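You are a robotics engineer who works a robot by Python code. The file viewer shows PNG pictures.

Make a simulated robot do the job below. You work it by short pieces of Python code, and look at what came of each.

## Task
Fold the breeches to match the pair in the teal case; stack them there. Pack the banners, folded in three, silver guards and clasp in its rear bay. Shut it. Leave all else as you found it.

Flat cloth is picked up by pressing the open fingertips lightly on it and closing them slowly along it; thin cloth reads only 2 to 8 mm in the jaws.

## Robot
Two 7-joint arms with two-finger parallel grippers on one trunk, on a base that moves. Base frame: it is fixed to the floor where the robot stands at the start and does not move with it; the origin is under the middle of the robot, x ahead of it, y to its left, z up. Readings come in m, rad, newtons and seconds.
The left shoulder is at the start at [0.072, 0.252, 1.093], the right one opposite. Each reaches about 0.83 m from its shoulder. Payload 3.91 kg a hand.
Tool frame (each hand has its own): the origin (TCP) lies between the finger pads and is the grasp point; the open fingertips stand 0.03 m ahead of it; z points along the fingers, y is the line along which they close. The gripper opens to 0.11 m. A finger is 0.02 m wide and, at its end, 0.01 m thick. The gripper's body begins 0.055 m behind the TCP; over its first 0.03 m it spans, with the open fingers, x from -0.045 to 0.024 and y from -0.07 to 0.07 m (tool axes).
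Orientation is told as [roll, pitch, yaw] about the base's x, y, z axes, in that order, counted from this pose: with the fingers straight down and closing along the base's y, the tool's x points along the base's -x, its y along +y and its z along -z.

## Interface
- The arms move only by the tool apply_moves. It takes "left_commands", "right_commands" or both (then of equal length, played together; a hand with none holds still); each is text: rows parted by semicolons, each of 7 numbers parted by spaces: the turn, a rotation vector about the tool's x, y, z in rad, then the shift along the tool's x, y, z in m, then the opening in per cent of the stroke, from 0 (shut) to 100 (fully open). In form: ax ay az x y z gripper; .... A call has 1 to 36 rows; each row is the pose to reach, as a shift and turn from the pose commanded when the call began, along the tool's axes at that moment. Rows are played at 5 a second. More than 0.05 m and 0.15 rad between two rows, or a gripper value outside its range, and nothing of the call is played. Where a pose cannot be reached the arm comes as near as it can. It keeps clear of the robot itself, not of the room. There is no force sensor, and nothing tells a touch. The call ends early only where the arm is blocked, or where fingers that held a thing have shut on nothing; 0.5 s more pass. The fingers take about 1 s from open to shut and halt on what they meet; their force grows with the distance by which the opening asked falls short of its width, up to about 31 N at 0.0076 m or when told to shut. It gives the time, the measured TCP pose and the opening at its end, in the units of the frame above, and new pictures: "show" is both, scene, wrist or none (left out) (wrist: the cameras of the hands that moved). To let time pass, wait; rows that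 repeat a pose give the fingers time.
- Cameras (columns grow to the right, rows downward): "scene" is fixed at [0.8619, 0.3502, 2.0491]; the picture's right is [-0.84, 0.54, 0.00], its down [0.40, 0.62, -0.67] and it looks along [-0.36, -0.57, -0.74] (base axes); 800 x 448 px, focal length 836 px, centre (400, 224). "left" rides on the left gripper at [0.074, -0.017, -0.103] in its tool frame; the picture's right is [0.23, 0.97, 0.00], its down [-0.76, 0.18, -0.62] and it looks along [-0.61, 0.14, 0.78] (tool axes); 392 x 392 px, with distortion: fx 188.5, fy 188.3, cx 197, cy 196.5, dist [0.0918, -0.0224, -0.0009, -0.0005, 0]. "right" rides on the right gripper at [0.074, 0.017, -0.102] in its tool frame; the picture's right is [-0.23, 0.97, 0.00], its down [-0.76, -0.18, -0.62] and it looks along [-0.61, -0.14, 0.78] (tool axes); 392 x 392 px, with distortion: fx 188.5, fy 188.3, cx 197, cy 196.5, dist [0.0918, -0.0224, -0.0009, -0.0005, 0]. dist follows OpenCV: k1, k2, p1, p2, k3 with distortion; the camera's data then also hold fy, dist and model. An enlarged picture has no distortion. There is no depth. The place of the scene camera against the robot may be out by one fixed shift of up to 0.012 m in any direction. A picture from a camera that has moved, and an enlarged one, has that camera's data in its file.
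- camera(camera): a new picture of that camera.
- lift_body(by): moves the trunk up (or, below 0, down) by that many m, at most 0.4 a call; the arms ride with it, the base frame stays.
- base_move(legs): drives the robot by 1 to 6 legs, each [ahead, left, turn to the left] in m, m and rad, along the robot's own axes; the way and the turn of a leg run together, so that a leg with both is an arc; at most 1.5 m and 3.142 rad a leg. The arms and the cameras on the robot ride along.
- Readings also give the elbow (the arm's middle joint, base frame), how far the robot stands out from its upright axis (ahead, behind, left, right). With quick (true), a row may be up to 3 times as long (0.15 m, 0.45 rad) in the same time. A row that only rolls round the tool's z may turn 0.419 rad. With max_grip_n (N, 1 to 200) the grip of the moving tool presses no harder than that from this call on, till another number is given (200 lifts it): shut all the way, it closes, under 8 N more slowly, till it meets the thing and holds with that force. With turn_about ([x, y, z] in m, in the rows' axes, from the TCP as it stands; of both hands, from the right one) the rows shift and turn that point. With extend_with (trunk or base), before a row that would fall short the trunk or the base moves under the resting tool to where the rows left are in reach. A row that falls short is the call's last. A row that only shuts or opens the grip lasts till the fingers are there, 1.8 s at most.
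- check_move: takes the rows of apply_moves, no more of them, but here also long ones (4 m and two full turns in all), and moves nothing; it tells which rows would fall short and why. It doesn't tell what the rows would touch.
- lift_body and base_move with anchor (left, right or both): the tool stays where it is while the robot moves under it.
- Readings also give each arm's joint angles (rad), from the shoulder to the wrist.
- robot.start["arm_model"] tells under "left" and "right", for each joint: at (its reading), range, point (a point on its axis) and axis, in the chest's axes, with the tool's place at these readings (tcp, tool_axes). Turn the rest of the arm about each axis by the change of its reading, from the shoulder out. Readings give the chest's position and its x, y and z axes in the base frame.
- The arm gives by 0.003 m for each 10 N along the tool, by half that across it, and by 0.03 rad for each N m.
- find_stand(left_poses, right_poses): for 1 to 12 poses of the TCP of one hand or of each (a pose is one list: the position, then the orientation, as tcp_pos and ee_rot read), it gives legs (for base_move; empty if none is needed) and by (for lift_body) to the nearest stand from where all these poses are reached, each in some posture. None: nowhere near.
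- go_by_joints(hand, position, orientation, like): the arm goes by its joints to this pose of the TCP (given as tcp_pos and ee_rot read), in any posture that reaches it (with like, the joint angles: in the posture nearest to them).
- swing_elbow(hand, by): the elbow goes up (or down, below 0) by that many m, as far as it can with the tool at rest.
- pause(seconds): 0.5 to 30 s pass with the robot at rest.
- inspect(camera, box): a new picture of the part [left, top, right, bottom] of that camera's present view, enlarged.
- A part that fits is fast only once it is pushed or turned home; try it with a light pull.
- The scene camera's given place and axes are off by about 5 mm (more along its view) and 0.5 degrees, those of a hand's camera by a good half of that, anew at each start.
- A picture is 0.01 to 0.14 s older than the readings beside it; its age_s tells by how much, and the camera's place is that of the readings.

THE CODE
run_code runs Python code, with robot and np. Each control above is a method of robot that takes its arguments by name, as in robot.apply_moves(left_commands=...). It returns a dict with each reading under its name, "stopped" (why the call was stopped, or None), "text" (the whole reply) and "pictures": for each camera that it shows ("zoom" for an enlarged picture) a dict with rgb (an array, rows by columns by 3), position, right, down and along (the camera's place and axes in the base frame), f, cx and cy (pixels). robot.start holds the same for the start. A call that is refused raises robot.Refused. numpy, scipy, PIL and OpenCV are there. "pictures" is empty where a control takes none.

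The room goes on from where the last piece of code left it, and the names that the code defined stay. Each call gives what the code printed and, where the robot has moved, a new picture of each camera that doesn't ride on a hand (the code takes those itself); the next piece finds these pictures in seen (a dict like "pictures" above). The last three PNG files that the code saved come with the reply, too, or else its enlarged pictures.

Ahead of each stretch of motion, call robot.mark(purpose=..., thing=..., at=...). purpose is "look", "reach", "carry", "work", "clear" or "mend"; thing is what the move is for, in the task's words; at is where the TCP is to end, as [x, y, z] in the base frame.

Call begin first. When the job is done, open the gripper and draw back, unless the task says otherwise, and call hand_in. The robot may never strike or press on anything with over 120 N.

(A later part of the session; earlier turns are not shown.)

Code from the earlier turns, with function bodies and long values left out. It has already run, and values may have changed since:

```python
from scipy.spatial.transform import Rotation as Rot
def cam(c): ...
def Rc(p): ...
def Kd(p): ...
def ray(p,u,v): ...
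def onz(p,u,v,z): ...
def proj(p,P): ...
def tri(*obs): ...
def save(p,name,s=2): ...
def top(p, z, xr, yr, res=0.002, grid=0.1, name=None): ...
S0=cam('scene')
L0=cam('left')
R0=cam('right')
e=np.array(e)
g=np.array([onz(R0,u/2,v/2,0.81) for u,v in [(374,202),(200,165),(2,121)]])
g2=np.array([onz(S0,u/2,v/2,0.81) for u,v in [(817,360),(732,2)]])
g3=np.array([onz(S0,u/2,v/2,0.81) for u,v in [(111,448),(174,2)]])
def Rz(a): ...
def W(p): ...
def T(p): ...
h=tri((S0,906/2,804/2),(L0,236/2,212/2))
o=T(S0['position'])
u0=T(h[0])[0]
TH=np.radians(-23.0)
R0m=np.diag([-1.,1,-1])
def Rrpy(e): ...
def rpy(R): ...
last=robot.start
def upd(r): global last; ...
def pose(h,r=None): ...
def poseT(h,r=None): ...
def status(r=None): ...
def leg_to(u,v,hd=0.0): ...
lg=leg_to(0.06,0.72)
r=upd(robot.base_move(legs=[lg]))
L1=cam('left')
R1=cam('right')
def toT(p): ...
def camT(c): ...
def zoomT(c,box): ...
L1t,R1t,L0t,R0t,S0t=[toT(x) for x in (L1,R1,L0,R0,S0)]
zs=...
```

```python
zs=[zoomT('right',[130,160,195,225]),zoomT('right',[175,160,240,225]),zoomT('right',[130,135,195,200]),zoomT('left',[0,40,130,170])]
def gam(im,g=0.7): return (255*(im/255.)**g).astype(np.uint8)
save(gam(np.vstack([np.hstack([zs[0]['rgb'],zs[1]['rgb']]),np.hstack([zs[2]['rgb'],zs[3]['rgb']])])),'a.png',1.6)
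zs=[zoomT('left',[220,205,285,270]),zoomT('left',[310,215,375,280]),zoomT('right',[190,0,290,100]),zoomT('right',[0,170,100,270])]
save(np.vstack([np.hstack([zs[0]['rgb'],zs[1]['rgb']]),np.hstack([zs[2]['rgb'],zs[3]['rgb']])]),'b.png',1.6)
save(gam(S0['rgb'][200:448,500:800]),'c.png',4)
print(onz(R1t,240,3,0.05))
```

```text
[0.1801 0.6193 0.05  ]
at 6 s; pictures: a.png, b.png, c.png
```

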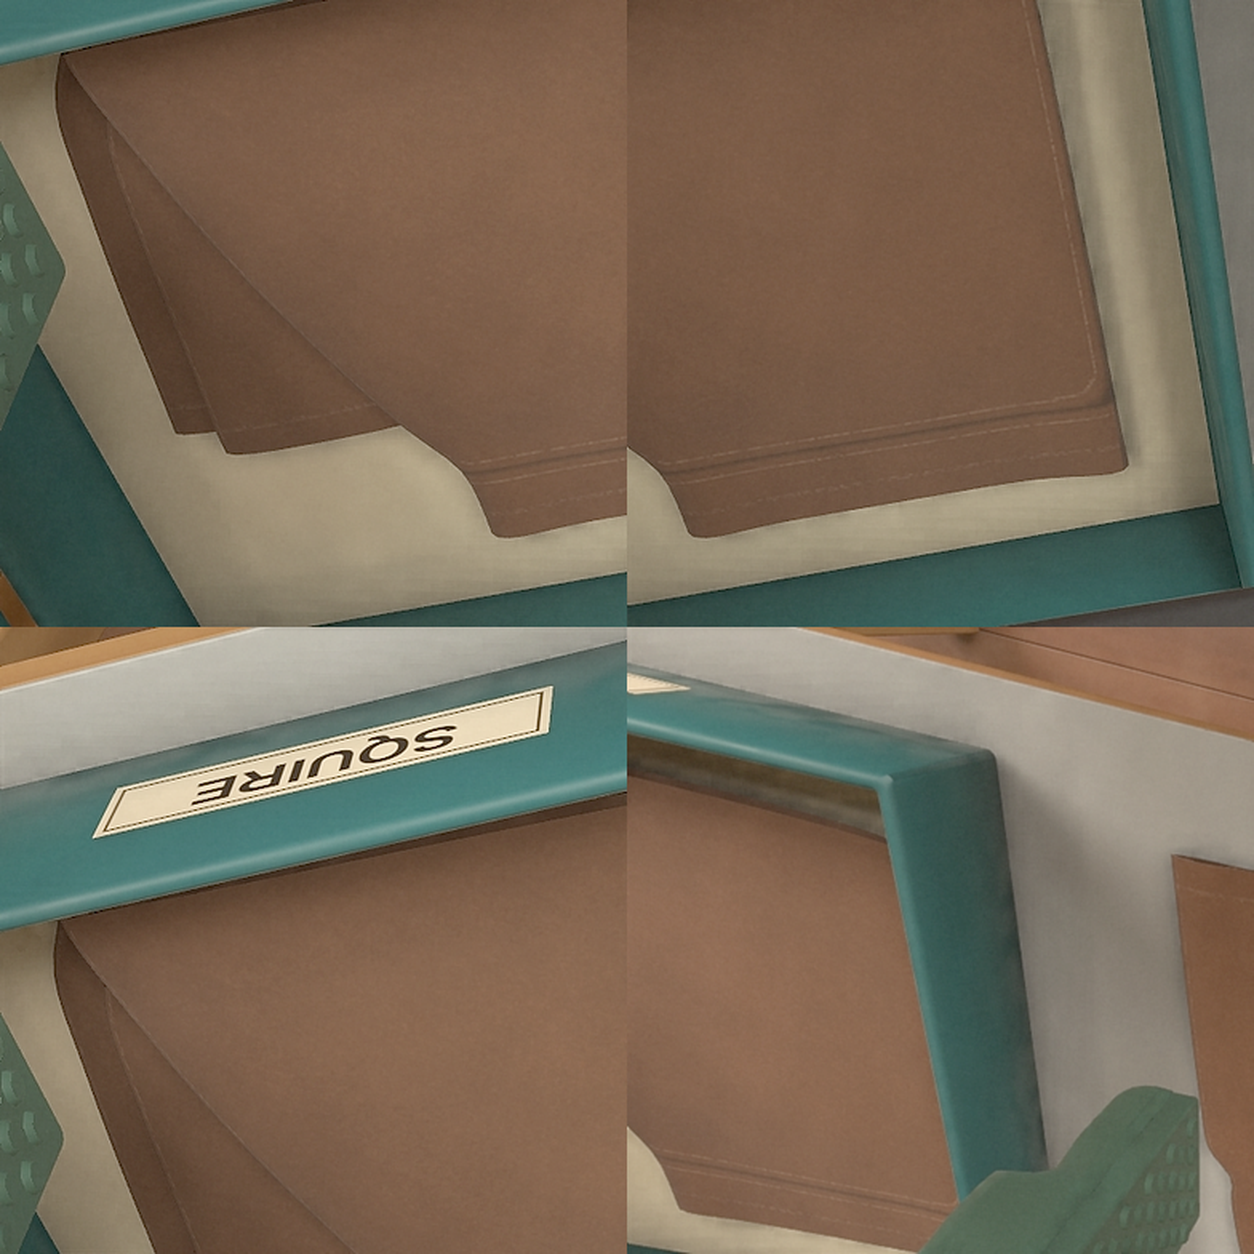

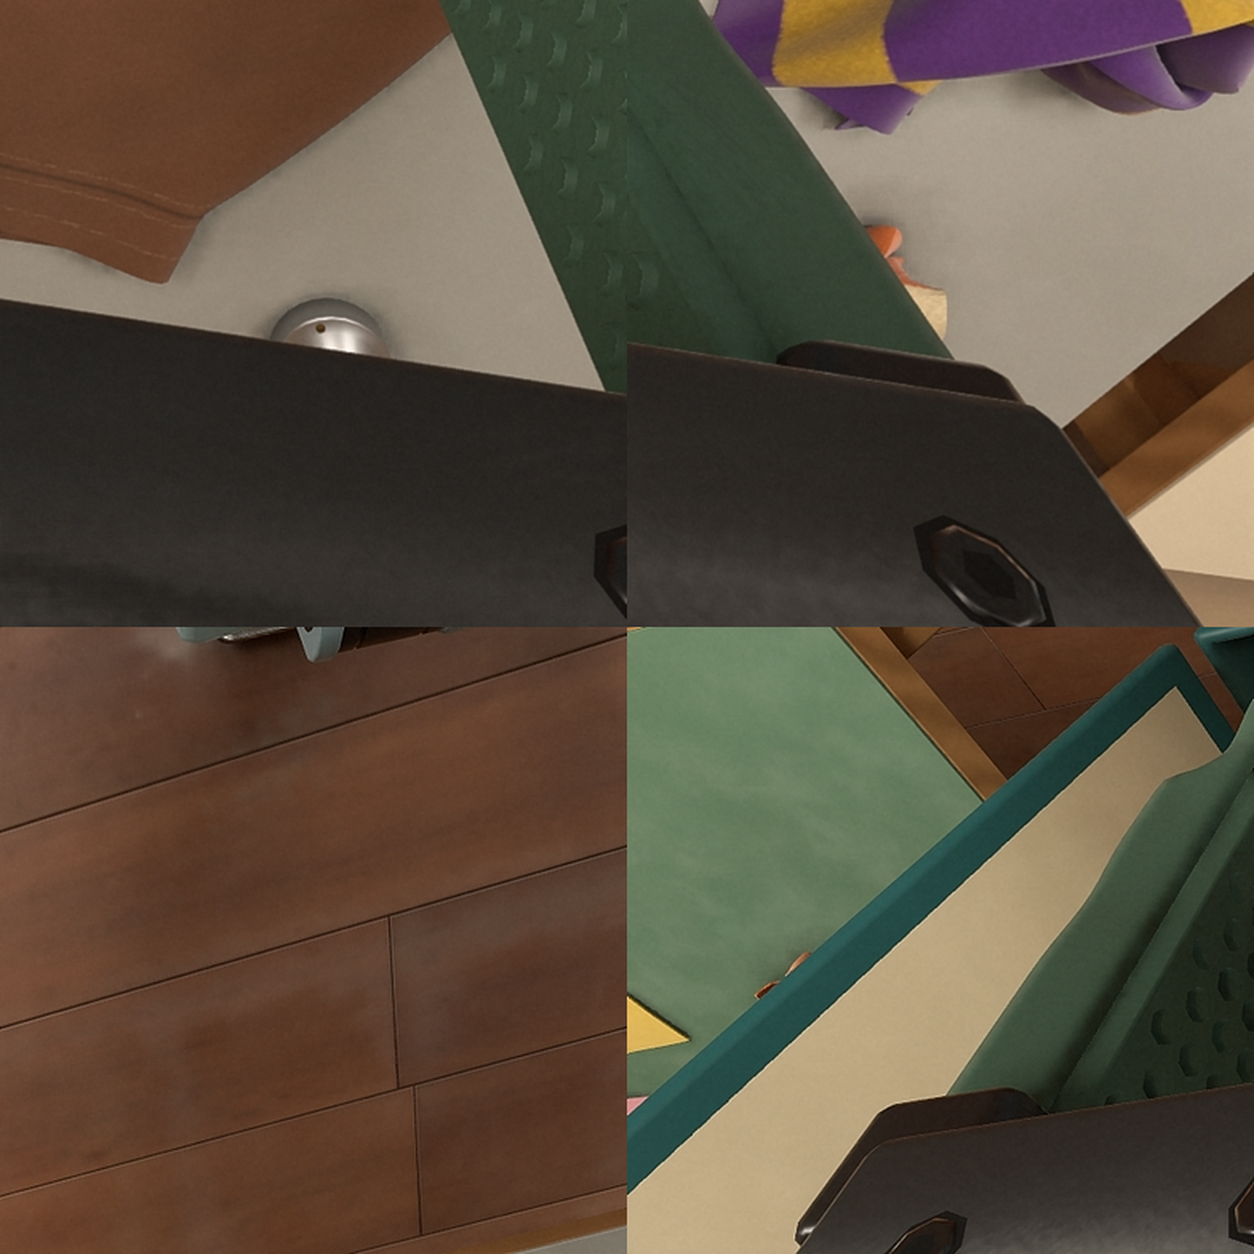

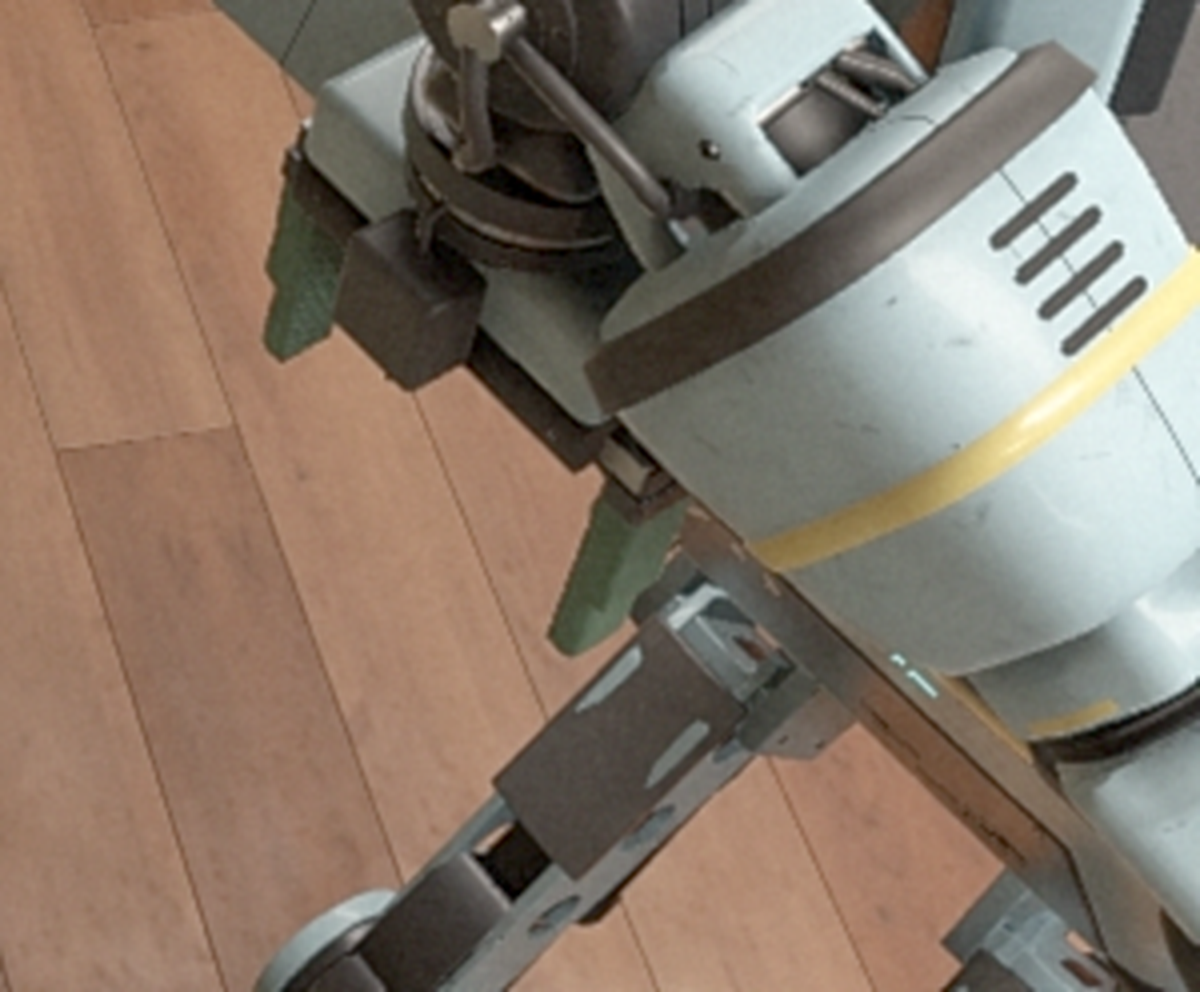

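```python
import time
am=robot.start['arm_model']
def fk(h,q,full=False):
    m=am[h];Rm=np.eye(3);t=np.zeros(3);pts=[];axs=[]
    for i in range(7):
        a=np.array(m['axis'][i]);a=a/np.linalg.norm(a);p=np.array(m['point'][i])
        pts.append(Rm@p+t);axs.append(Rm@a)
        Ri=Rot.from_rotvec(a*(q[i]-m['at'][i])).as_matrix()
        t=Rm@(p-Ri@p)+t;Rm=Rm@Ri
    P=Rm@np.array(m['tcp'])+t;Q=Rm@np.array(m['tool_axes']).T
    return (P,Q,np.array(pts),np.array(axs)) if full else (P,Q)
def chest(r=None):
    r=r or last
    return T(r['chest position']),Rz(-TH)@np.array(r['chest axes']).T
c,C=chest()
for h in ['left','right']:
    P,Q=fk(h,last[h+'_joint angles']);print(c+C@P,poseT(h)[0],np.degrees(rpy(C@Q)))
# table height and corners by triangulation
print('hem R outer',tri((L1t,234/2,179/2),(R1t,515/2,261/2)))
print('hem R inner',tri((L1t,436/2,229/2),(R1t,727/2,208/2)))
print('crotch',tri((L1t,427/2,343/2),(R1t,717/2,321/2)))
print('case FL top',tri((L1t,108/2,140/2),(R1t,462/2,287/2)))
print('case FL bottom',tri((L1t,153/2,130/2),(R1t,454/2,259/2),))
print('table corner',tri((S0t,932/2,824/2),(L0t,245/2,146/2),(R0t,521/2,234/2),(R1t,182/2,298/2)))
print('tmpl waist L',tri((L0t,357/2,440/2),(R1t,454/2,417/2)))
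print('tmpl waist R',tri((L0t,276/2,397/2),(R1t,364/2,430/2),(L1t,21/2,320/2)))
print('tmpl fold L',tri((L0t,438/2,355/2),(R1t,430/2,300/2)))
```

```text
[0.4328 0.7251 1.2871] [0.4325 0.7249 1.2872] [-0.3134  0.3229 -0.8175]
[0.3249 0.3801 1.2914] [0.325  0.3799 1.2916] [-0.4069  0.05   -0.9469]
hem R outer (array([0.4968, 0.5216, 0.8122]), [0.0012, 0.0012])
hem R inner (array([0.4986, 0.7983, 0.8077]), [0.0009, 0.0009])
crotch (array([0.6883, 0.8383, 0.7991]), [0.0012, 0.0012])
case FL top (array([0.4703, 0.4328, 0.9113]), [0.0007, 0.0007])
case FL bottom (array([0.4675, 0.4329, 0.8175]), [0.0001, 0.0001])
table corner (array([ 0.435 , -0.0132,  0.8072]), [0.0064, 0.002, 0.0029, 0.006])
tmpl waist L (array([0.8   , 0.3865, 0.8045]), [0.0005, 0.0005])
tmpl waist R (array([0.7817, 0.1924, 0.8173]), [0.0015, 0.0034, 0.0021])
tmpl fold L (array([0.527 , 0.386 , 0.8082]), [0.0002, 0.0002])
at 6 s; pictures: none, as the robot has not moved
```

```python
from scipy.optimize import least_squares
def Rt(yaw,tu=0,tv=0):
    # degrees. yaw about z; tu: fingers lean toward +u; tv: fingers lean toward +v
    return Rot.from_rotvec(np.radians([tv,-tu,0])).as_matrix()@Rz(np.radians(yaw))@R0m
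_ax={h:np.array(am[h]['axis'])/np.linalg.norm(am[h]['axis'],axis=1)[:,None] for h in am}
_pt={h:np.array(am[h]['point']) for h in am};_at={h:np.array(am[h]['at']) for h in am};_rg={h:np.array(am[h]['range']) for h in am}
def _sk(a): return np.array([[0,-a[2],a[1]],[a[2],0,-a[0]],[-a[1],a[0],0]])
_K={h:[_sk(a) for a in _ax[h]] for h in am};_K2={h:[k@k for k in _K[h]] for h in am}
def _orth(M):
    U,_,V=np.linalg.svd(M);return U@V
_TA={h:_orth(np.array(am[h]['tool_axes']).T) for h in am}
def fk(h,q,full=False):
    Rm=np.eye(3);t=np.zeros(3);pts=np.zeros((7,3));axs=np.zeros((7,3))
    for i in range(7):
        p=_pt[h][i];pts[i]=Rm@p+t;axs[i]=Rm@_ax[h][i];d=q[i]-_at[h][i]
        Ri=np.eye(3)+np.sin(d)*_K[h][i]+(1-np.cos(d))*_K2[h][i]
        t=Rm@(p-Ri@p)+t;Rm=Rm@Ri
    P=Rm@np.array(am[h]['tcp'])+t;Q=Rm@_TA[h]
    return (P,Q,pts,axs) if full else (P,Q)
def ik(h,P,Q,q0,it=60,mg=0.03):
    q=np.array(q0,float);lo=_rg[h][:,0]+mg;hi=_rg[h][:,1]-mg;q=np.clip(q,lo,hi)
    for k in range(it):
        p,R,pts,axs=fk(h,q,True)
        e=np.r_[P-p,0.3*Rot.from_matrix(Q@R.T).as_rotvec()]
        if np.linalg.norm(e)<3e-4: break
        J=np.vstack([np.cross(axs,p-pts).T,0.3*axs.T]);free=np.ones(7,bool)
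        for _ in range(3):
            Jf=J*free;dq=Jf.T@np.linalg.solve(Jf@Jf.T+4e-4*np.eye(6),e)
            bad=((q<=lo+1e-6)&(dq<0))|((q>=hi-1e-6)&(dq>0))
            if not bad.any():break
            free&=~bad
        m=np.abs(dq).max()
        if m>0.4:dq*=0.4/m
        q=np.clip(q+dq,lo,hi)
    return q,np.linalg.norm(e)
CH0=np.array([0.0549,0,1.1033]);CC0=np.array([[0.8639,0.0,-0.5037],[0,1,0],[0.5037,0,0.8639]]).T
def chest_at(u,v,hd,ch=None,cc=None):
    Z=Rz(np.radians(hd));return np.array([u,v,0])+Z@(CH0 if ch is None else ch),Z@(CC0 if cc is None else cc)
rng=np.random.default_rng(0)
def sols(h,p,R,cC,n=20):
    c,C=cC;out=[]
    for i in range(n):
        q,e=ik(h,C.T@(np.array(p)-c),C.T@R,rng.uniform(_rg[h][:,0],_rg[h][:,1]))
        if e<1e-3: out.append(q)
    return out
def elbow(h,q,cC):
    c,C=cC;return c+C@fk(h,q,True)[2][3]
cC=chest_at(0.22,0.83,0)
for h,p,R in [('left',[0.53,1.12,0.84],Rt(-90,0,-25)),('left',[0.53,1.12,0.84],Rt(90,0,-25)),('left',[0.6,1.0,0.84],Rt(0)),('right',[0.6,0.6,0.84],Rt(0))]:
    print(h,p)
    for q in sorted(sols(h,p,R,cC),key=lambda q:elbow(h,q,cC)[2]): print('  ',q.round(2),elbow(h,q,cC).round(2))
def PW(p,R): return list(W(p))+list(rpy(Rz(TH)@R))
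for nm,(Lp,Rp) in {'Lnear':([PW([0.53,1.12,0.84],Rt(-90)),PW([0.53,0.55,0.85],Rt(-90,0,30))],[PW([0.93,1.01,0.84],Rt(90)),PW([0.93,0.66,0.85],Rt(90,0,30))]),
  'Lfar':([PW([0.93,1.01,0.84],Rt(-90)),PW([0.93,0.66,0.85],Rt(-90,0,30))],[PW([0.53,1.12,0.84],Rt(90)),PW([0.53,0.55,0.85],Rt(90,0,30))])}.items():
    try: print(nm,robot.find_stand(left_poses=Lp,right_poses=Rp)['text'])
    except Exception as ex: print(nm,ex)
```

```text
left [0.53, 1.12, 0.84]
   [ 0.35  0.92  0.16  2.44  1.44 -1.73 -0.82] [0.29 1.35 0.89]
   [ 0.26  1.3   0.07  2.44 -1.59  1.32  2.35] [0.3 1.4 1. ]
   [ 0.25  1.31  0.07  2.44  1.55 -1.31 -0.79] [0.3 1.4 1. ]
   [ 2.74  1.57 -2.54  2.44 -1.51  1.04  2.35] [0.32 1.41 1.08]
   [-0.33  1.57  0.53  2.44  1.63 -1.04 -0.79] [0.32 1.41 1.08]
   [-0.54  1.57  0.74  2.44 -1.51  1.04  2.35] [0.32 1.41 1.08]
   [-0.59  1.57  0.79  2.44 -1.51  1.04  2.35] [0.32 1.41 1.08]
   [ 2.61 -0.35  2.41  2.44  1.56  1.22 -0.29] [0.58 0.99 1.23]
   [ 2.61 -0.34  2.41  2.44 -1.58 -1.2   2.86] [0.58 0.99 1.23]
   [-0.01  2.42 -0.22  2.44 -0.46  0.2   1.47] [0.44 1.31 1.29]
left [0.53, 1.12, 0.84]
   [ 0.42  0.7   0.22  2.44  1.36 -1.96  2.28] [0.29 1.3  0.84]
   [ 0.4   0.76  0.2   2.44 -1.76  1.9  -0.85] [0.29 1.32 0.85]
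   [ 0.37  0.88  0.17  2.44  1.43 -1.77  2.32] [0.29 1.34 0.88]
   [ 0.36  0.91  0.16  2.44  1.44 -1.74  2.32] [0.29 1.35 0.89]
   [-0.26  1.57  0.46  2.44 -1.51  1.04 -0.79] [0.32 1.41 1.08]
   [ 2.73  1.58 -2.52  2.44  1.63 -1.04  2.35] [0.32 1.41 1.08]
   [ 2.11  1.57 -1.91  2.44  1.63 -1.03  2.35] [0.32 1.41 1.08]
   [-1.12  1.57  1.32  2.44  1.63 -1.03  2.35] [0.32 1.41 1.08]
   [-1.12  1.57  1.32  2.44  1.63 -1.03  2.35] [0.32 1.41 1.08]
   [ 0.15  1.83 -0.07  2.44  1.73 -0.76  2.31] [0.35 1.4  1.16]
   [ 2.58 -0.37  2.38  2.44 -1.57 -1.25 -0.29] [0.58 0.98 1.22]
   [ 2.59 -0.37  2.38  2.44  1.57  1.25  2.86] [0.58 0.98 1.22]
left [0.6, 1.0, 0.84]
   [ 1.42  0.72 -1.04  2.27  1.21 -1.91  1.36] [0.51 1.28 0.94]
   [ 1.49  0.74 -1.12  2.27  1.24 -1.85  1.38] [0.52 1.29 0.95]
   [ 2.32  0.74 -2.04  2.27  1.49 -1.22  1.51] [0.55 1.29 1.14]
   [ 2.39  0.71 -2.12  2.27  1.51 -1.16  1.52] [0.56 1.28 1.16]
   [ 2.55  0.61 -2.31  2.27  1.57 -0.99  1.52] [0.56 1.25 1.2 ]
   [ 2.55  0.61 -2.31  2.27 -1.57  0.98 -1.62] [0.56 1.25 1.2 ]
   [-0.59  2.54  0.83  2.27  1.57 -0.98  1.52] [0.56 1.25 1.2 ]
   [-0.59  2.54  0.82  2.27 -1.57  0.98 -1.62] [0.56 1.25 1.2 ]
   [ 2.72  0.44 -2.52  2.27 -1.47  0.74 -1.63] [0.56 1.21 1.25]
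right [0.6, 0.6, 0.84]
   [ 1.22  0.83 -0.78  2.31  1.18 -1.97  1.17] [0.46 0.35 0.92]
   [ 1.22  0.83 -0.78  2.31  1.18 -1.97  1.17] [0.46 0.35 0.92]
   [ 1.95  1.01 -1.64  2.31 -1.75  1.48 -1.83] [0.49 0.31 1.06]
   [ 2.29  0.96 -2.02  2.31 -1.69  1.28 -1.8 ] [0.5  0.32 1.12]
   [ 2.47  0.89 -2.23  2.31  1.5  -1.15  1.35] [0.51 0.33 1.16]
   [ 2.7   0.73 -2.52  2.31 -1.56  0.9  -1.78] [0.52 0.37 1.22]
   [-0.35  2.54  0.49  2.31  1.64 -0.75  1.36] [0.53 0.4  1.25]
   [-0.35  2.54  0.49  2.31  1.64 -0.75  1.36] [0.53 0.4  1.25]
   [-0.35  2.54  0.49  2.31 -1.5   0.75 -1.79] [0.53 0.4  1.25]
   [-0.35  2.54  0.49  2.31 -1.5   0.75 -1.79] [0.53 0.4  1.25]
Lnear legs: None
by: None
Lfar legs: None
by: None
at 6 s; pictures: scene
```

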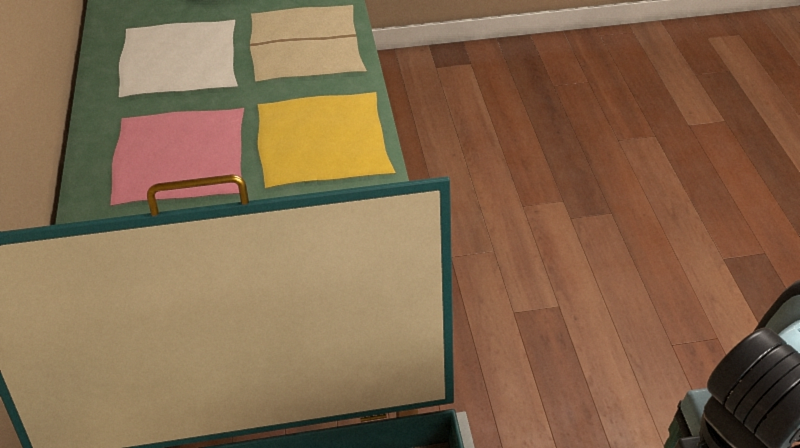

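```python
def rows_from(p0,R0,poses):
    out=[]
    for p,R,g in poses:
        rv=Rot.from_matrix(R0.T@R).as_rotvec();d=R0.T@(np.array(p)-p0)
        out.append(' '.join('%.5f'%x for x in list(rv)+list(d))+' %.2f'%g)
    return '; '.join(out)
def baseT(r=None):
    b=(r or last)['robot x, y, heading'];p=T([b[0],b[1],0]);return p[0],p[1],np.degrees(b[2]-TH)
def virt(p,R,stand):
    # pose as seen from a virtual stand, moved onto the present stand
    u,v,hd=baseT();Z=Rz(np.radians(hd-stand[2]))
    return np.array([u,v,0])+Z@(np.array(p)-np.array([stand[0],stand[1],0])),Z@R
def chk(L=None,Rr=None,stand=None):
    kw={}
    for h,ps in (('left',L),('right',Rr)):
        if ps is None: continue
        ps=[(virt(p,R,stand) if stand else (p,R))+(g,) for p,R,g in ps]
        kw[h+'_commands']=rows_from(*poseT(h),ps)
    return robot.check_move(**kw)
for x in [0.22,0.27,0.32]:
  for y in [0.15,-0.05]:
    r=chk(L=[([0.45,y,1.0],Rt(0),100),([x,y,0.84],Rt(-90),100)],stand=(0,0,0));print(x,y,r['text'])
print(r.keys())
for un,uf in [(0.55,0.9),(0.56,0.87)]:
  for nm,(Lp,Rp) in {'Lnear':([PW([un,1.12,0.84],Rt(-90)),PW([un,0.55,0.85],Rt(-90,0,10))],[PW([uf,1.02,0.84],Rt(90)),PW([uf,0.65,0.85],Rt(90,20,10))]),
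  'Lfar':([PW([uf,1.02,0.84],Rt(-90)),PW([uf,0.65,0.85],Rt(-90,20,10))],[PW([un,1.12,0.84],Rt(90)),PW([un,0.55,0.85],Rt(90,0,10))])}.items():
    print(nm,un,uf,robot.find_stand(left_poses=Lp,right_poses=Rp)['text'].replace('\n',' '),'| start only',robot.find_stand(left_poses=Lp[:1],right_poses=Rp[:1])['text'].replace('\n',' '),'| end only',robot.find_stand(left_poses=Lp[1:],right_poses=Rp[1:])['text'].replace('\n',' '))
```

```text
0.22 0.15 left hand would fall short: row 2 (row 2: joint 4 at its end (1 is at the shoulder); short by 0.109 m and 0.611 rad; the last pose is in reach with the trunk moved by 0.1 m; with extend_with the robot looks for a place from which the rows are in reach)
0.22 -0.05 every row is in reach
0.27 0.15 left hand would fall short: row 2 (row 2: joint 4 at its end (1 is at the shoulder); short by 0.05 m and 0.314 rad; the last pose is in reach with the trunk moved by 0.05 m; with extend_with the robot looks for a place from which the rows are in reach)
0.27 -0.05 every row is in reach
0.32 0.15 every row is in reach
0.32 -0.05 every row is in reach
dict_keys(['stopped', 'text', 'every row is in reach', 'pictures'])
Lnear 0.55 0.9 legs: None by: None | start only legs: [[0.225, 0.225, 0.0], [0.0, 0.0, 0.524]] by: 0.0 | end only legs: [[0.225, -0.15, 0.0], [0.0, 0.0, 0.262]] by: 0.0
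Lfar 0.55 0.9 legs: None by: None | start only legs: [[0.3, 0.375, 0.0], [0.0, 0.0, -0.524]] by: 0.1 | end only legs: [[0.225, -0.15, 0.0]] by: 0.0
Lnear 0.56 0.87 legs: None by: None | start only legs: [[0.225, 0.3, 0.0], [0.0, 0.0, 0.262]] by: 0.0 | end only legs: [[0.225, -0.075, 0.0]] by: 0.0
Lfar 0.56 0.87 legs: None by: None | start only legs: [[0.3, 0.3, 0.0]] by: 0.0 | end only legs: [[0.225, -0.15, 0.0]] by: 0.0
at 6 s; pictures: scene
```

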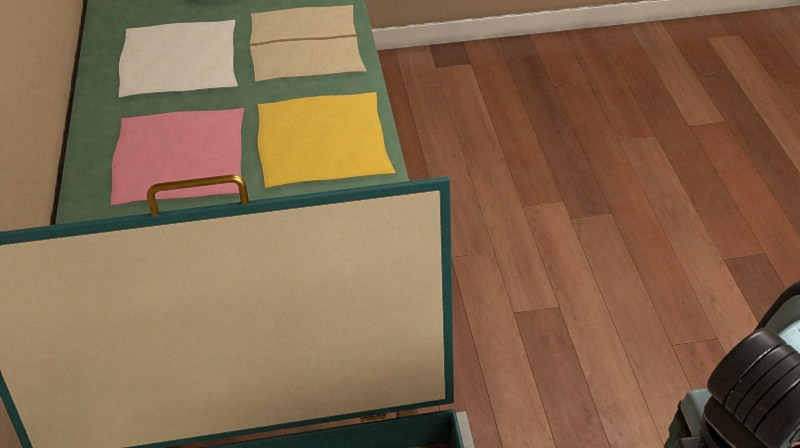

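```python
from scipy.interpolate import PchipInterpolator
from scipy.spatial.transform import Slerp
cmd={h:list(poseT(h))+[100.] for h in ['left','right']}
def resync(h=None):
    for k in ([h] if h else ['left','right']):
        p,R=poseT(k);cmd[k][0]=p;cmd[k][1]=R
def G(w): return float(np.clip(w/0.11*100,0,100))
def curve(h,keys,start=None):
    st=start or cmd[h]
    P=[np.array(st[0],float)];Rs=[st[1]];g=[st[2]]
    for k in keys:
        P.append(np.array(k[0],float) if k[0] is not None else P[-1]);Rs.append(k[1] if k[1] is not None else Rs[-1]);g.append(k[2] if len(k)>2 and k[2] is not None else g[-1])
    P=np.array(P);d=[max(np.linalg.norm(P[i+1]-P[i]),Rot.from_matrix(Rs[i].T@Rs[i+1]).magnitude()/3,abs(g[i+1]-g[i])*0.001,1e-4) for i in range(len(P)-1)]
    s=np.r_[0,np.cumsum(d)];Ls=s[-1];s=s/Ls
    f=PchipInterpolator(s,P);sl=Slerp(s,Rot.from_matrix(np.array(Rs)))
    return (lambda t:(f(min(t,1.)),sl(min(t,1.)).as_matrix(),float(np.interp(t,s,g)))),Ls
def ease(n):
    w=np.ones(n)
    if n>=3: w[0]=0.6;w[-1]=0.5
    if n>=6: w[0]=0.45;w[1]=0.85;w[-1]=0.35;w[-2]=0.75
    return np.cumsum(w)/w.sum()
def okrows(st,ps,lim=(0.049,0.147)):
    p,R=st[0],st[1]
    for q,Q,_ in ps:
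        if np.linalg.norm(q-p)>lim[0] or Rot.from_matrix(R.T@Q).magnitude()>lim[1]: return False
        p,R=q,Q
    return True
def plan(L=None,R=None,step=0.045,n=None):
    cs={h:curve(h,k) for h,k in (('left',L),('right',R)) if k}
    n0=n or max(1,int(np.ceil(max(c[1] for c in cs.values())/step)))
    for n in range(n0,200):
        ps={h:[c[0](t) for t in ease(n)] for h,c in cs.items()}
        if all(okrows(cmd[h],ps[h],(min(0.049,step*1.1+0.001),0.147)) for h in ps): return ps
def check(ps):
    n=len(next(iter(ps.values())));idx=np.unique(np.linspace(0,n-1,min(n,36)).round().astype(int))
    return robot.check_move(**{h+'_commands':rows_from(cmd[h][0],cmd[h][1],[ps[h][i] for i in idx]) for h in ps})
def play(ps,force=False,quiet=False,**kw):
    n=len(next(iter(ps.values())))
    if not force:
        c=check(ps)
        if 'every row is in reach' not in c['text'] or 'fall short' in c['text']:
            print('NOT PLAYED:',c['text']);raise RuntimeError('out of reach')
    for a in range(0,n,36):
        r=upd(robot.apply_moves(**{h+'_commands':rows_from(cmd[h][0],cmd[h][1],ps[h][a:a+36]) for h in ps},**kw))
        for h in ps:
            e=ps[h][min(a+36,n)-1];cmd[h]=[np.array(e[0]),e[1],e[2]]
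        extra=[l for l in r['text'].split('\n') if not any(l.startswith(k) for k in ('time_s','left_','right_','trunk travel','robot x','stands out','chest '))]
        if extra: print('TEXT:',extra)
        if r['stopped']:
            print('STOPPED',r['stopped']);resync();status();raise RuntimeError('stopped')
    if not quiet:
        for h in ps:
            p,Rm=poseT(h);print(h,'at',p,'err mm',((p-cmd[h][0])*1000).round(1),'rot err',round(Rot.from_matrix(Rm.T@cmd[h][1]).magnitude(),3),'w',last[h+'_width'],'q',np.round(last[h+'_joint angles'],2),'elb',T(last[h+'_elbow']).round(2))
        print('rows',n,'t',last['time_s'],'chest z',last['chest position'][2])
    return r
def move(L=None,R=None,step=0.045,n=None,**kw): return play(plan(L,R,step,n),**kw)
def ride(fn):
    old={h:poseT(h) for h in cmd}
    r=upd(fn())
    for h in cmd:
        p,Rm=poseT(h);D=Rm@old[h][1].T
        cmd[h][0]=p+D@(cmd[h][0]-old[h][0]);cmd[h][1]=D@cmd[h][1]
    status();return r
def drive(u,v,hd=0,**kw): return ride(lambda:robot.base_move(legs=[leg_to(u,v,np.radians(hd))],**kw))
def mark(purpose,thing,at): robot.mark(purpose=purpose,thing=thing,at=[float(x) for x in W(at)])
def tcp(tip,R): return np.array(tip,float)-0.03*R[:,2]
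for st in [(0.29,1.04,10),(0.28,1.06,12),(0.27,1.0,15),(0.3,1.08,5)]:
    RL=Rt(-90,0,-22);RR=Rt(-90,0,-22)
    r=chk(L=[([0.6,1.13,1.1],Rt(-45),50),(tcp([0.535,1.128,0.9],RL),RL,50),(tcp([0.535,1.128,0.81],RL),RL,50),([0.535,1.03,1.06],Rt(-90),0),([0.535,0.98,1.1],Rt(-90),0)],
          Rr=[([0.8,0.9,1.1],Rt(-45),50),(tcp([0.935,1.012,0.9],RR),RR,50),(tcp([0.935,1.012,0.81],RR),RR,50),([0.935,0.96,0.98],Rt(-90),0),([0.935,0.93,1.0],Rt(-90),0)],stand=st)
    print(st,r['text'])
for st in [(0.29,0.6,10),(0.29,0.5,10),(0.3,0.45,10),(0.3,0.5,15),(0.3,0.55,20)]:
    RL=Rt(-90,0,22);RR=Rt(-90,0,22)
    r=chk(L=[([0.535,0.68,1.1],Rt(-90),0),(tcp([0.535,0.57,0.92],RL),RL,0),(tcp([0.535,0.54,0.815],RL),RL,0)],
          Rr=[([0.935,0.74,1.0],Rt(-90),0),(tcp([0.935,0.67,0.89],RR),RR,0),(tcp([0.935,0.655,0.815],RR),RR,0)],stand=st)
    print(st,r['text'])
```

```text
(0.29, 1.04, 10) left hand would fall short: row 1, 2, 3, 4, 5 (row 1: the arm would meet the robot's body; short by 0.163 m and 0.803 rad; the last pose is in reach with the trunk moved by 0.1 m; with extend_with the robot looks for a place from which the rows are in reach)
right hand would fall short: row 2, 3, 4, 5 (row 2: joint 2 at its end (1 is at the shoulder); short by 0.157 m and 0.541 rad; another posture of the arm reaches the last pose; with extend_with the robot looks for a place from which the rows are in reach)
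(0.28, 1.06, 12) left hand would fall short: row 1, 2, 3, 4, 5 (row 1: the arm would meet the robot's body; short by 0.149 m and 0.75 rad; the last pose is in reach with the trunk moved by 0.1 m; with extend_with the robot looks for a place from which the rows are in reach)
right hand would fall short: row 2, 3, 4 (row 2: joint 2 at its end (1 is at the shoulder); short by 0.118 m and 0.419 rad; another posture of the arm reaches the last pose; with extend_with the robot looks for a place from which the rows are in reach)
(0.27, 1.0, 15) left hand would fall short: row 1, 2, 3, 4, 5 (row 1: the arm would meet the robot's body; short by 0.151 m and 0.838 rad; the last pose is in reach with the trunk moved by 0.1 m; with extend_with the robot looks for a place from which the rows are in reach)
right hand would fall short: row 2, 3, 4, 5 (row 2: joint 2 at its end (1 is at the shoulder); short by 0.155 m and 0.541 rad; another posture of the arm reaches the last pose; with extend_with the robot looks for a place from which the rows are in reach)
(0.3, 1.08, 5) left hand would fall short: row 1, 2, 3, 4, 5 (row 1: the arm would meet the robot's body; short by 0.168 m and 0.716 rad; the last pose is in reach with the trunk moved by 0.1 m; with extend_with the robot looks for a place from which the rows are in reach)
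right hand would fall short: row 2, 3, 4, 5 (row 2: joint 2 at its end (1 is at the shoulder); short by 0.164 m and 0.559 rad; another posture of the arm reaches the last pose; with extend_with the robot looks for a place from which the rows are in reach)
(0.29, 0.6, 10) left hand would fall short: row 1, 2, 3 (row 1: the arm would meet the robot's body; short by 0.204 m and 1.588 rad; no clear posture reaches the last pose from here; it does with the base -0.071 m ahead and -0.071 to the left; it does with the tool turned by [-0.227, 0.14, 0.0] rad about the base axes; with extend_with the robot looks for a place from which the rows are in reach)
right hand would fall short: row 1, 2, 3 (row 1: joint 2 at its end (1 is at the shoulder); short by 0.294 m and 0.838 rad; another posture of the arm reaches the last pose; with extend_with the robot looks for a place from which the rows are in reach)
(0.29, 0.5, 10) left hand would fall short: row 1, 2, 3 (row 1: the arm would meet the robot's body; short by 0.231 m and 1.623 rad; another posture of the arm reaches the last pose; with extend_with the robot looks for a place from which the rows are in reach)
right hand would fall short: row 1, 2, 3 (row 1: joint 2 at its end (1 is at the shoulder); short by 0.397 m and 1.012 rad; another posture of the arm reaches the last pose; with extend_with the robot looks for a place from which the rows are in reach)
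(0.3, 0.45, 10) left hand would fall short: row 1, 2, 3 (row 1: the arm would meet the robot's body; short by 0.26 m and 1.623 rad; another posture of the arm reaches the last pose; with extend_with the robot looks for a place from which the rows are in reach)
right hand would fall short: row 1, 2, 3 (row 1: joint 2 at its end (1 is at the shoulder); short by 0.442 m and 1.065 rad; another posture of the arm reaches the last pose; with extend_with the robot looks for a place from which the rows are in reach)
(0.3, 0.5, 15) left hand would fall short: row 1, 2, 3 (row 1: the arm would meet the robot's body; short by 0.22 m and 1.71 rad; another posture of the arm reaches the last pose; with extend_with the robot looks for a place from which the rows are in reach)
right hand would fall short: row 1, 2, 3 (row 1: joint 2 at its end (1 is at the shoulder); short by 0.344 m and 0.96 rad; another posture of the arm reaches the last pose; with extend_with the robot looks for a place from which the rows are in reach)
(0.3, 0.55, 20) left hand would fall short: row 1, 2, 3 (row 1: the arm would meet the robot's body; short by 0.201 m and 1.763 rad; no clear posture reaches the last pose from here; it does with the base -0.071 m ahead and -0.071 to the left; it does with the tool turned by [-0.192, 0.175, 0.0] rad about the base axes; with extend_with the robot looks for a place from which the rows are in reach)
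right hand would fall short: row 1, 2, 3 (row 1: joint 2 at its end (1 is at the shoulder); short by 0.233 m and 0.768 rad; another posture of the arm reaches the last pose; with extend_with the robot looks for a place from which the rows are in reach)
at 6 s; pictures: scene
```

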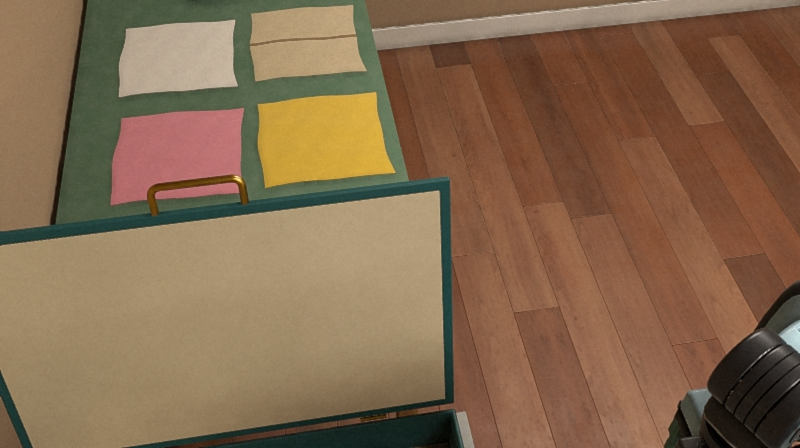

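```python
import re
def code(t):
    if 'fall short' not in t: return 'ok  '
    s='B' if "robot's body" in t else ('J'+re.search(r'joint (\d)',t).group(1) if 'joint' in t else 'R')
    if 'another posture' in t: s+='p'
    m=re.search(r'trunk moved by (-?[\d.]+)',t)
    if m: s+='t'+m.group(1)
    return s.ljust(4)
t0=time.time()
for z in [0.84,0.95,1.05]:
    print('z',z)
    for x in [0.38,0.33,0.28,0.23]:
        print(x,[code(chk(L=[([0.45,0.1,1.15],Rt(-30),100),([0.45,y,z],Rt(-90),100),([x,y,z],Rt(-90),100)],stand=(0,0,0))['text']) for y in [0.4,0.25,0.15,0.05,-0.05,-0.15]])
print(time.time()-t0,robot.camera(camera='scene')['text'])
```

```text
z 0.84
0.38 ['ok  ', 'ok  ', 'ok  ', 'ok  ', 'ok  ', 'ok  ']
0.33 ['ok  ', 'ok  ', 'ok  ', 'ok  ', 'ok  ', 'ok  ']
0.28 ['ok  ', 'J4t0.1', 'J4t0.05', 'ok  ', 'ok  ', 'ok  ']
0.23 ['J4t0.1', 'J4t0.15', 'J4t0.1', 'ok  ', 'ok  ', 'Bp  ']
z 0.95
0.38 ['ok  ', 'ok  ', 'ok  ', 'ok  ', 'ok  ', 'ok  ']
0.33 ['ok  ', 'ok  ', 'ok  ', 'ok  ', 'ok  ', 'ok  ']
0.28 ['ok  ', 'J4t-0.15', 'J4t0.1', 'ok  ', 'ok  ', 'Bt0.05']
0.23 ['J4t-0.15', 'J4t-0.3', 'J4t0.15', 'Bt0.05', 'Bt0.05', 'Bt0.1']
z 1.05
0.38 ['ok  ', 'ok  ', 'ok  ', 'ok  ', 'ok  ', 'Bt0.05']
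0.33 ['ok  ', 'ok  ', 'ok  ', 'ok  ', 'ok  ', 'Bt0.05']
0.28 ['ok  ', 'J4t-0.05', 'ok  ', 'ok  ', 'ok  ', 'Bt0.1']
0.23 ['ok  ', 'J4t-0.1', 'Bt-0.25', 'Bt0.1', 'Bt0.1', 'Bt0.1']
5.503916501998901 taken
at 6 s; pictures: scene
```

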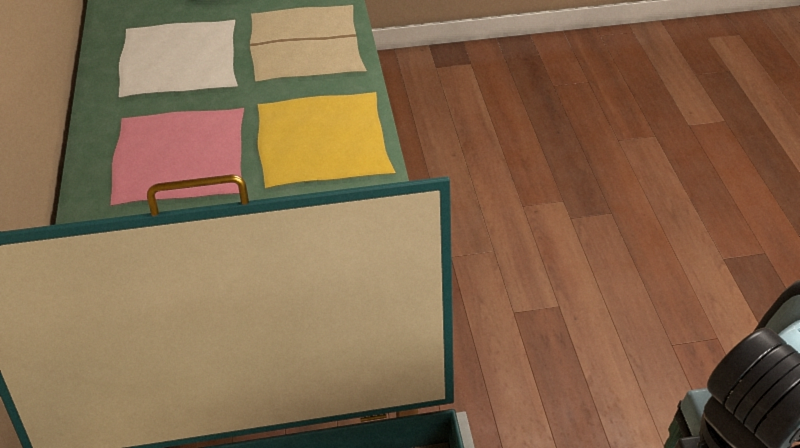

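```python
mark('reach','breeches',[0.62,1.08,1.287])
drive(0.26,1.02,8)
L2=camT('left');R2=camT('right')
save(np.hstack([L2['rgb'],R2['rgb']]),'a.png',2)
top(L2,0.81,(0.45,1.3),(0.4,1.9),0.0014,name='b.png')
top(R2,0.81,(0.45,1.3),(-0.1,1.3),0.0014,name='c.png')
```

```text
left T [0.6242 1.0775 1.2871] rpy [-0.3  0.4  7.9] w 0.11 q [ 2.86  0.15 -1.34  1.32  2.29 -2.01  1.43] elb [0.529 1.33  1.328]
right T [0.5706 0.7204 1.2914] rpy [-0.4  0.   7.8] w 0.11 q [ 0.88  2.47  0.36  1.82 -0.47  1.91 -2.68] elb [0.33  0.574 1.355]
t 9.9 base T [0.2588 1.0174] hd 7.82 chest [0.3151 1.0266 1.1032] trunk [-0.357, 0.157] out [0.41, 0.3, 0.34, 0.53]
at 10 s; pictures: scene, a.png, b.png, c.png
```

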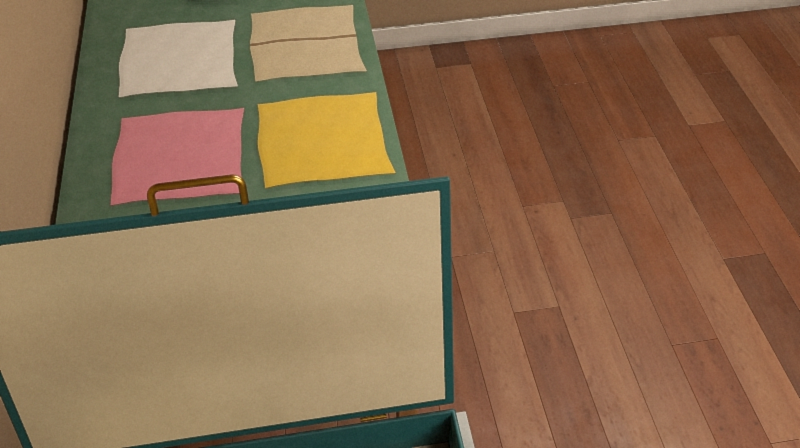

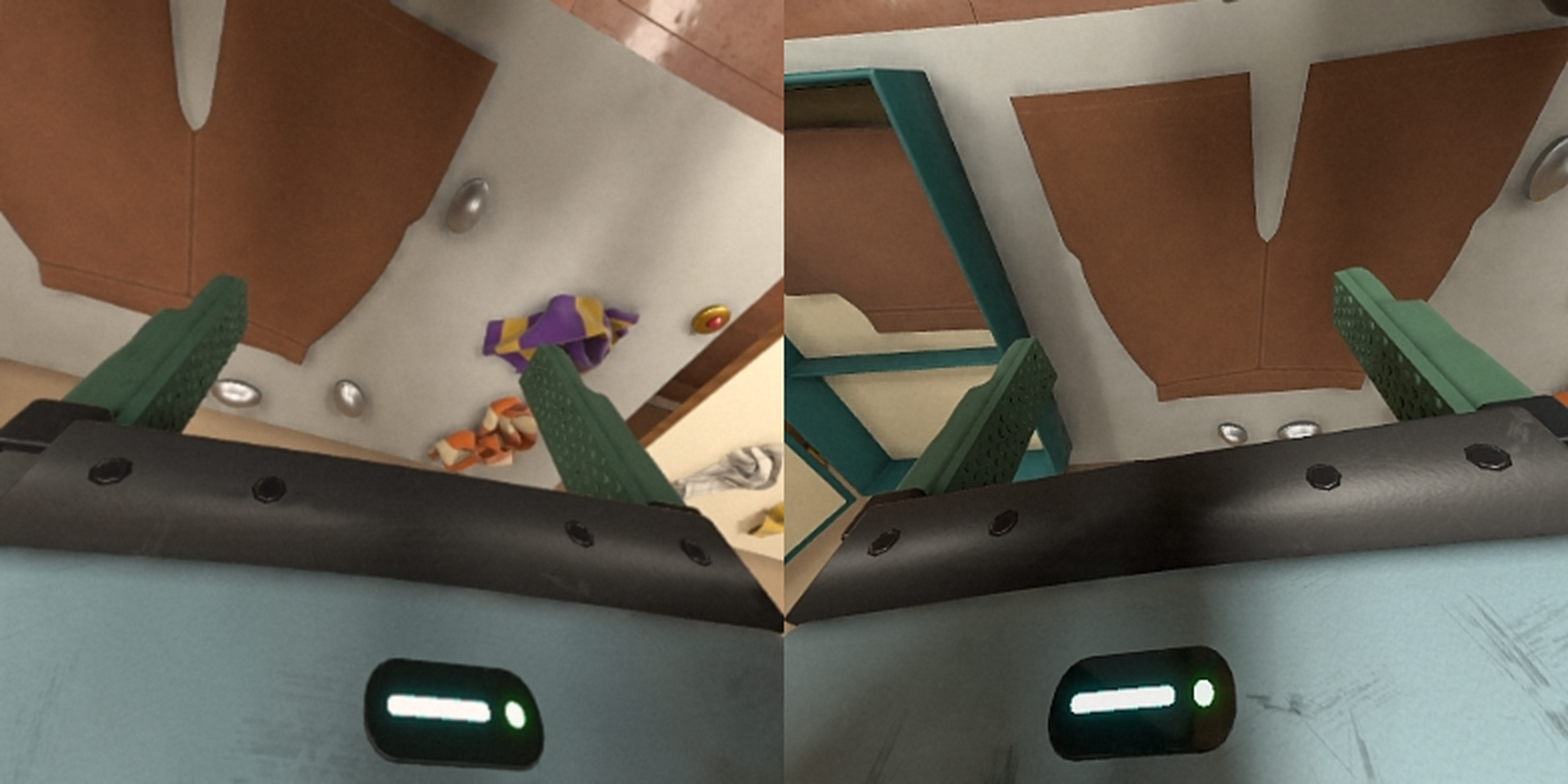

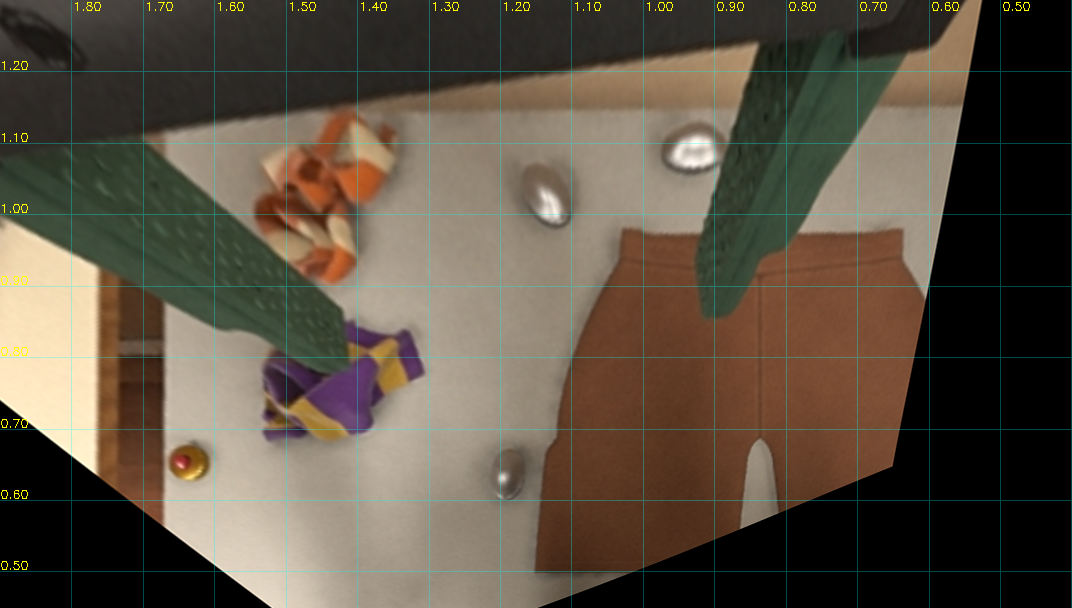

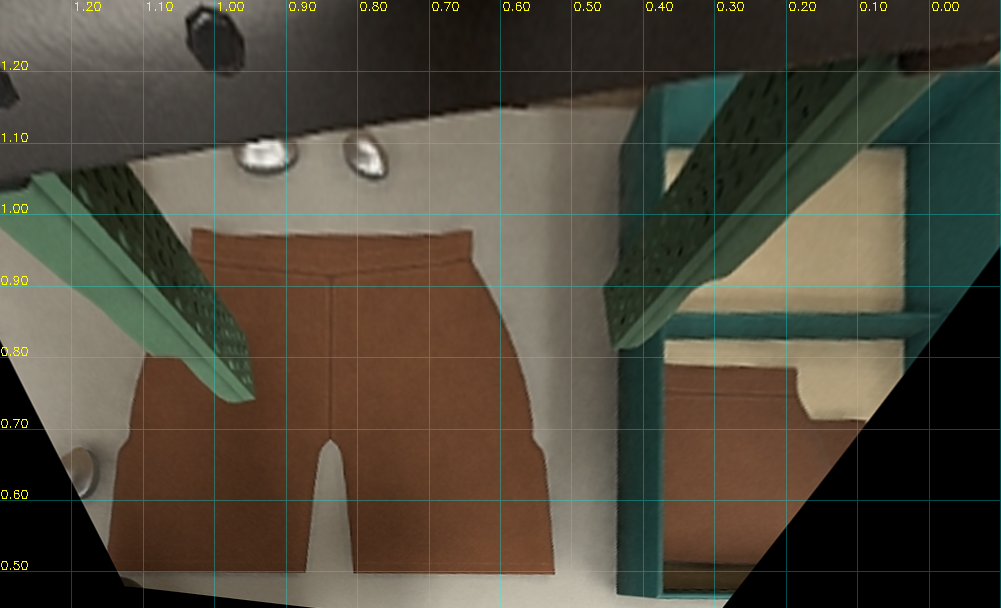

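```python
def sheet(ims,name,cols=2,s=1.6):
    ims=[i['rgb'] if isinstance(i,dict) else i for i in ims]
    while len(ims)%cols: ims.append(np.zeros_like(ims[0]))
    save(np.vstack([np.hstack(ims[i:i+cols]) for i in range(0,len(ims),cols)]),name,s)
Z2=[zoomT('left',[235,120,325,210]),zoomT('left',[205,180,280,255]),zoomT('left',[322,127,388,193]),zoomT('left',[322,210,392,280])]
sheet(Z2,'a.png')
Z2b=[zoomT('left',[105,140,195,230]),zoomT('left',[190,15,290,115]),zoomT('right',[170,170,270,270]),zoomT('right',[0,130,150,280])]
sheet(Z2b,'b.png')
for nm,obs in {'hemL':[(L1t,658/2,276/2),(L2,497/2,64/2)],'waistL':[(L1t,475/2,467/2),(L2,303/2,364/2),(R2,(1361-784)/2,388/2)],'waistR':[(L1t,303/2,441/2),(L2,42/2,286/2),(R2,(1157-784)/2,401/2)],'hemR':[(L1t,234/2,179/2),(R1t,515/2,261/2),(R2,(1010-784)/2,97/2)],'crotch':[(L1t,427/2,343/2),(R1t,717/2,321/2),(L2,195/2,131/2),(R2,(1267-784)/2,242/2)],'hemRi':[(L1t,436/2,229/2),(R1t,727/2,208/2),(R2,(1250-784)/2,72/2)],'hemLi':[(L1t,482/2,239/2),(R2,(1310-784)/2,64/2)]}.items(): print(nm,tri(*obs))
```

```text
hemL (array([0.4984, 1.1524, 0.8012]), [0.0002, 0.0002])
waistL (array([0.9781, 1.0322, 0.807 ]), [0.001, 0.0005, 0.0007])
waistR (array([0.9777, 0.6375, 0.8094]), [0.0022, 0.0029, 0.0019])
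hemR (array([0.4969, 0.5225, 0.8104]), [0.0023, 0.0005, 0.0021])
crotch (array([0.6871, 0.8372, 0.8026]), [0.0019, 0.0013, 0.0021, 0.0022])
hemRi (array([0.4996, 0.8025, 0.803 ]), [0.0032, 0.0023, 0.0045])
hemLi (array([0.4992, 0.8731, 0.7985]), [0.0023, 0.0023])
at 10 s; pictures: a.png, b.png
```

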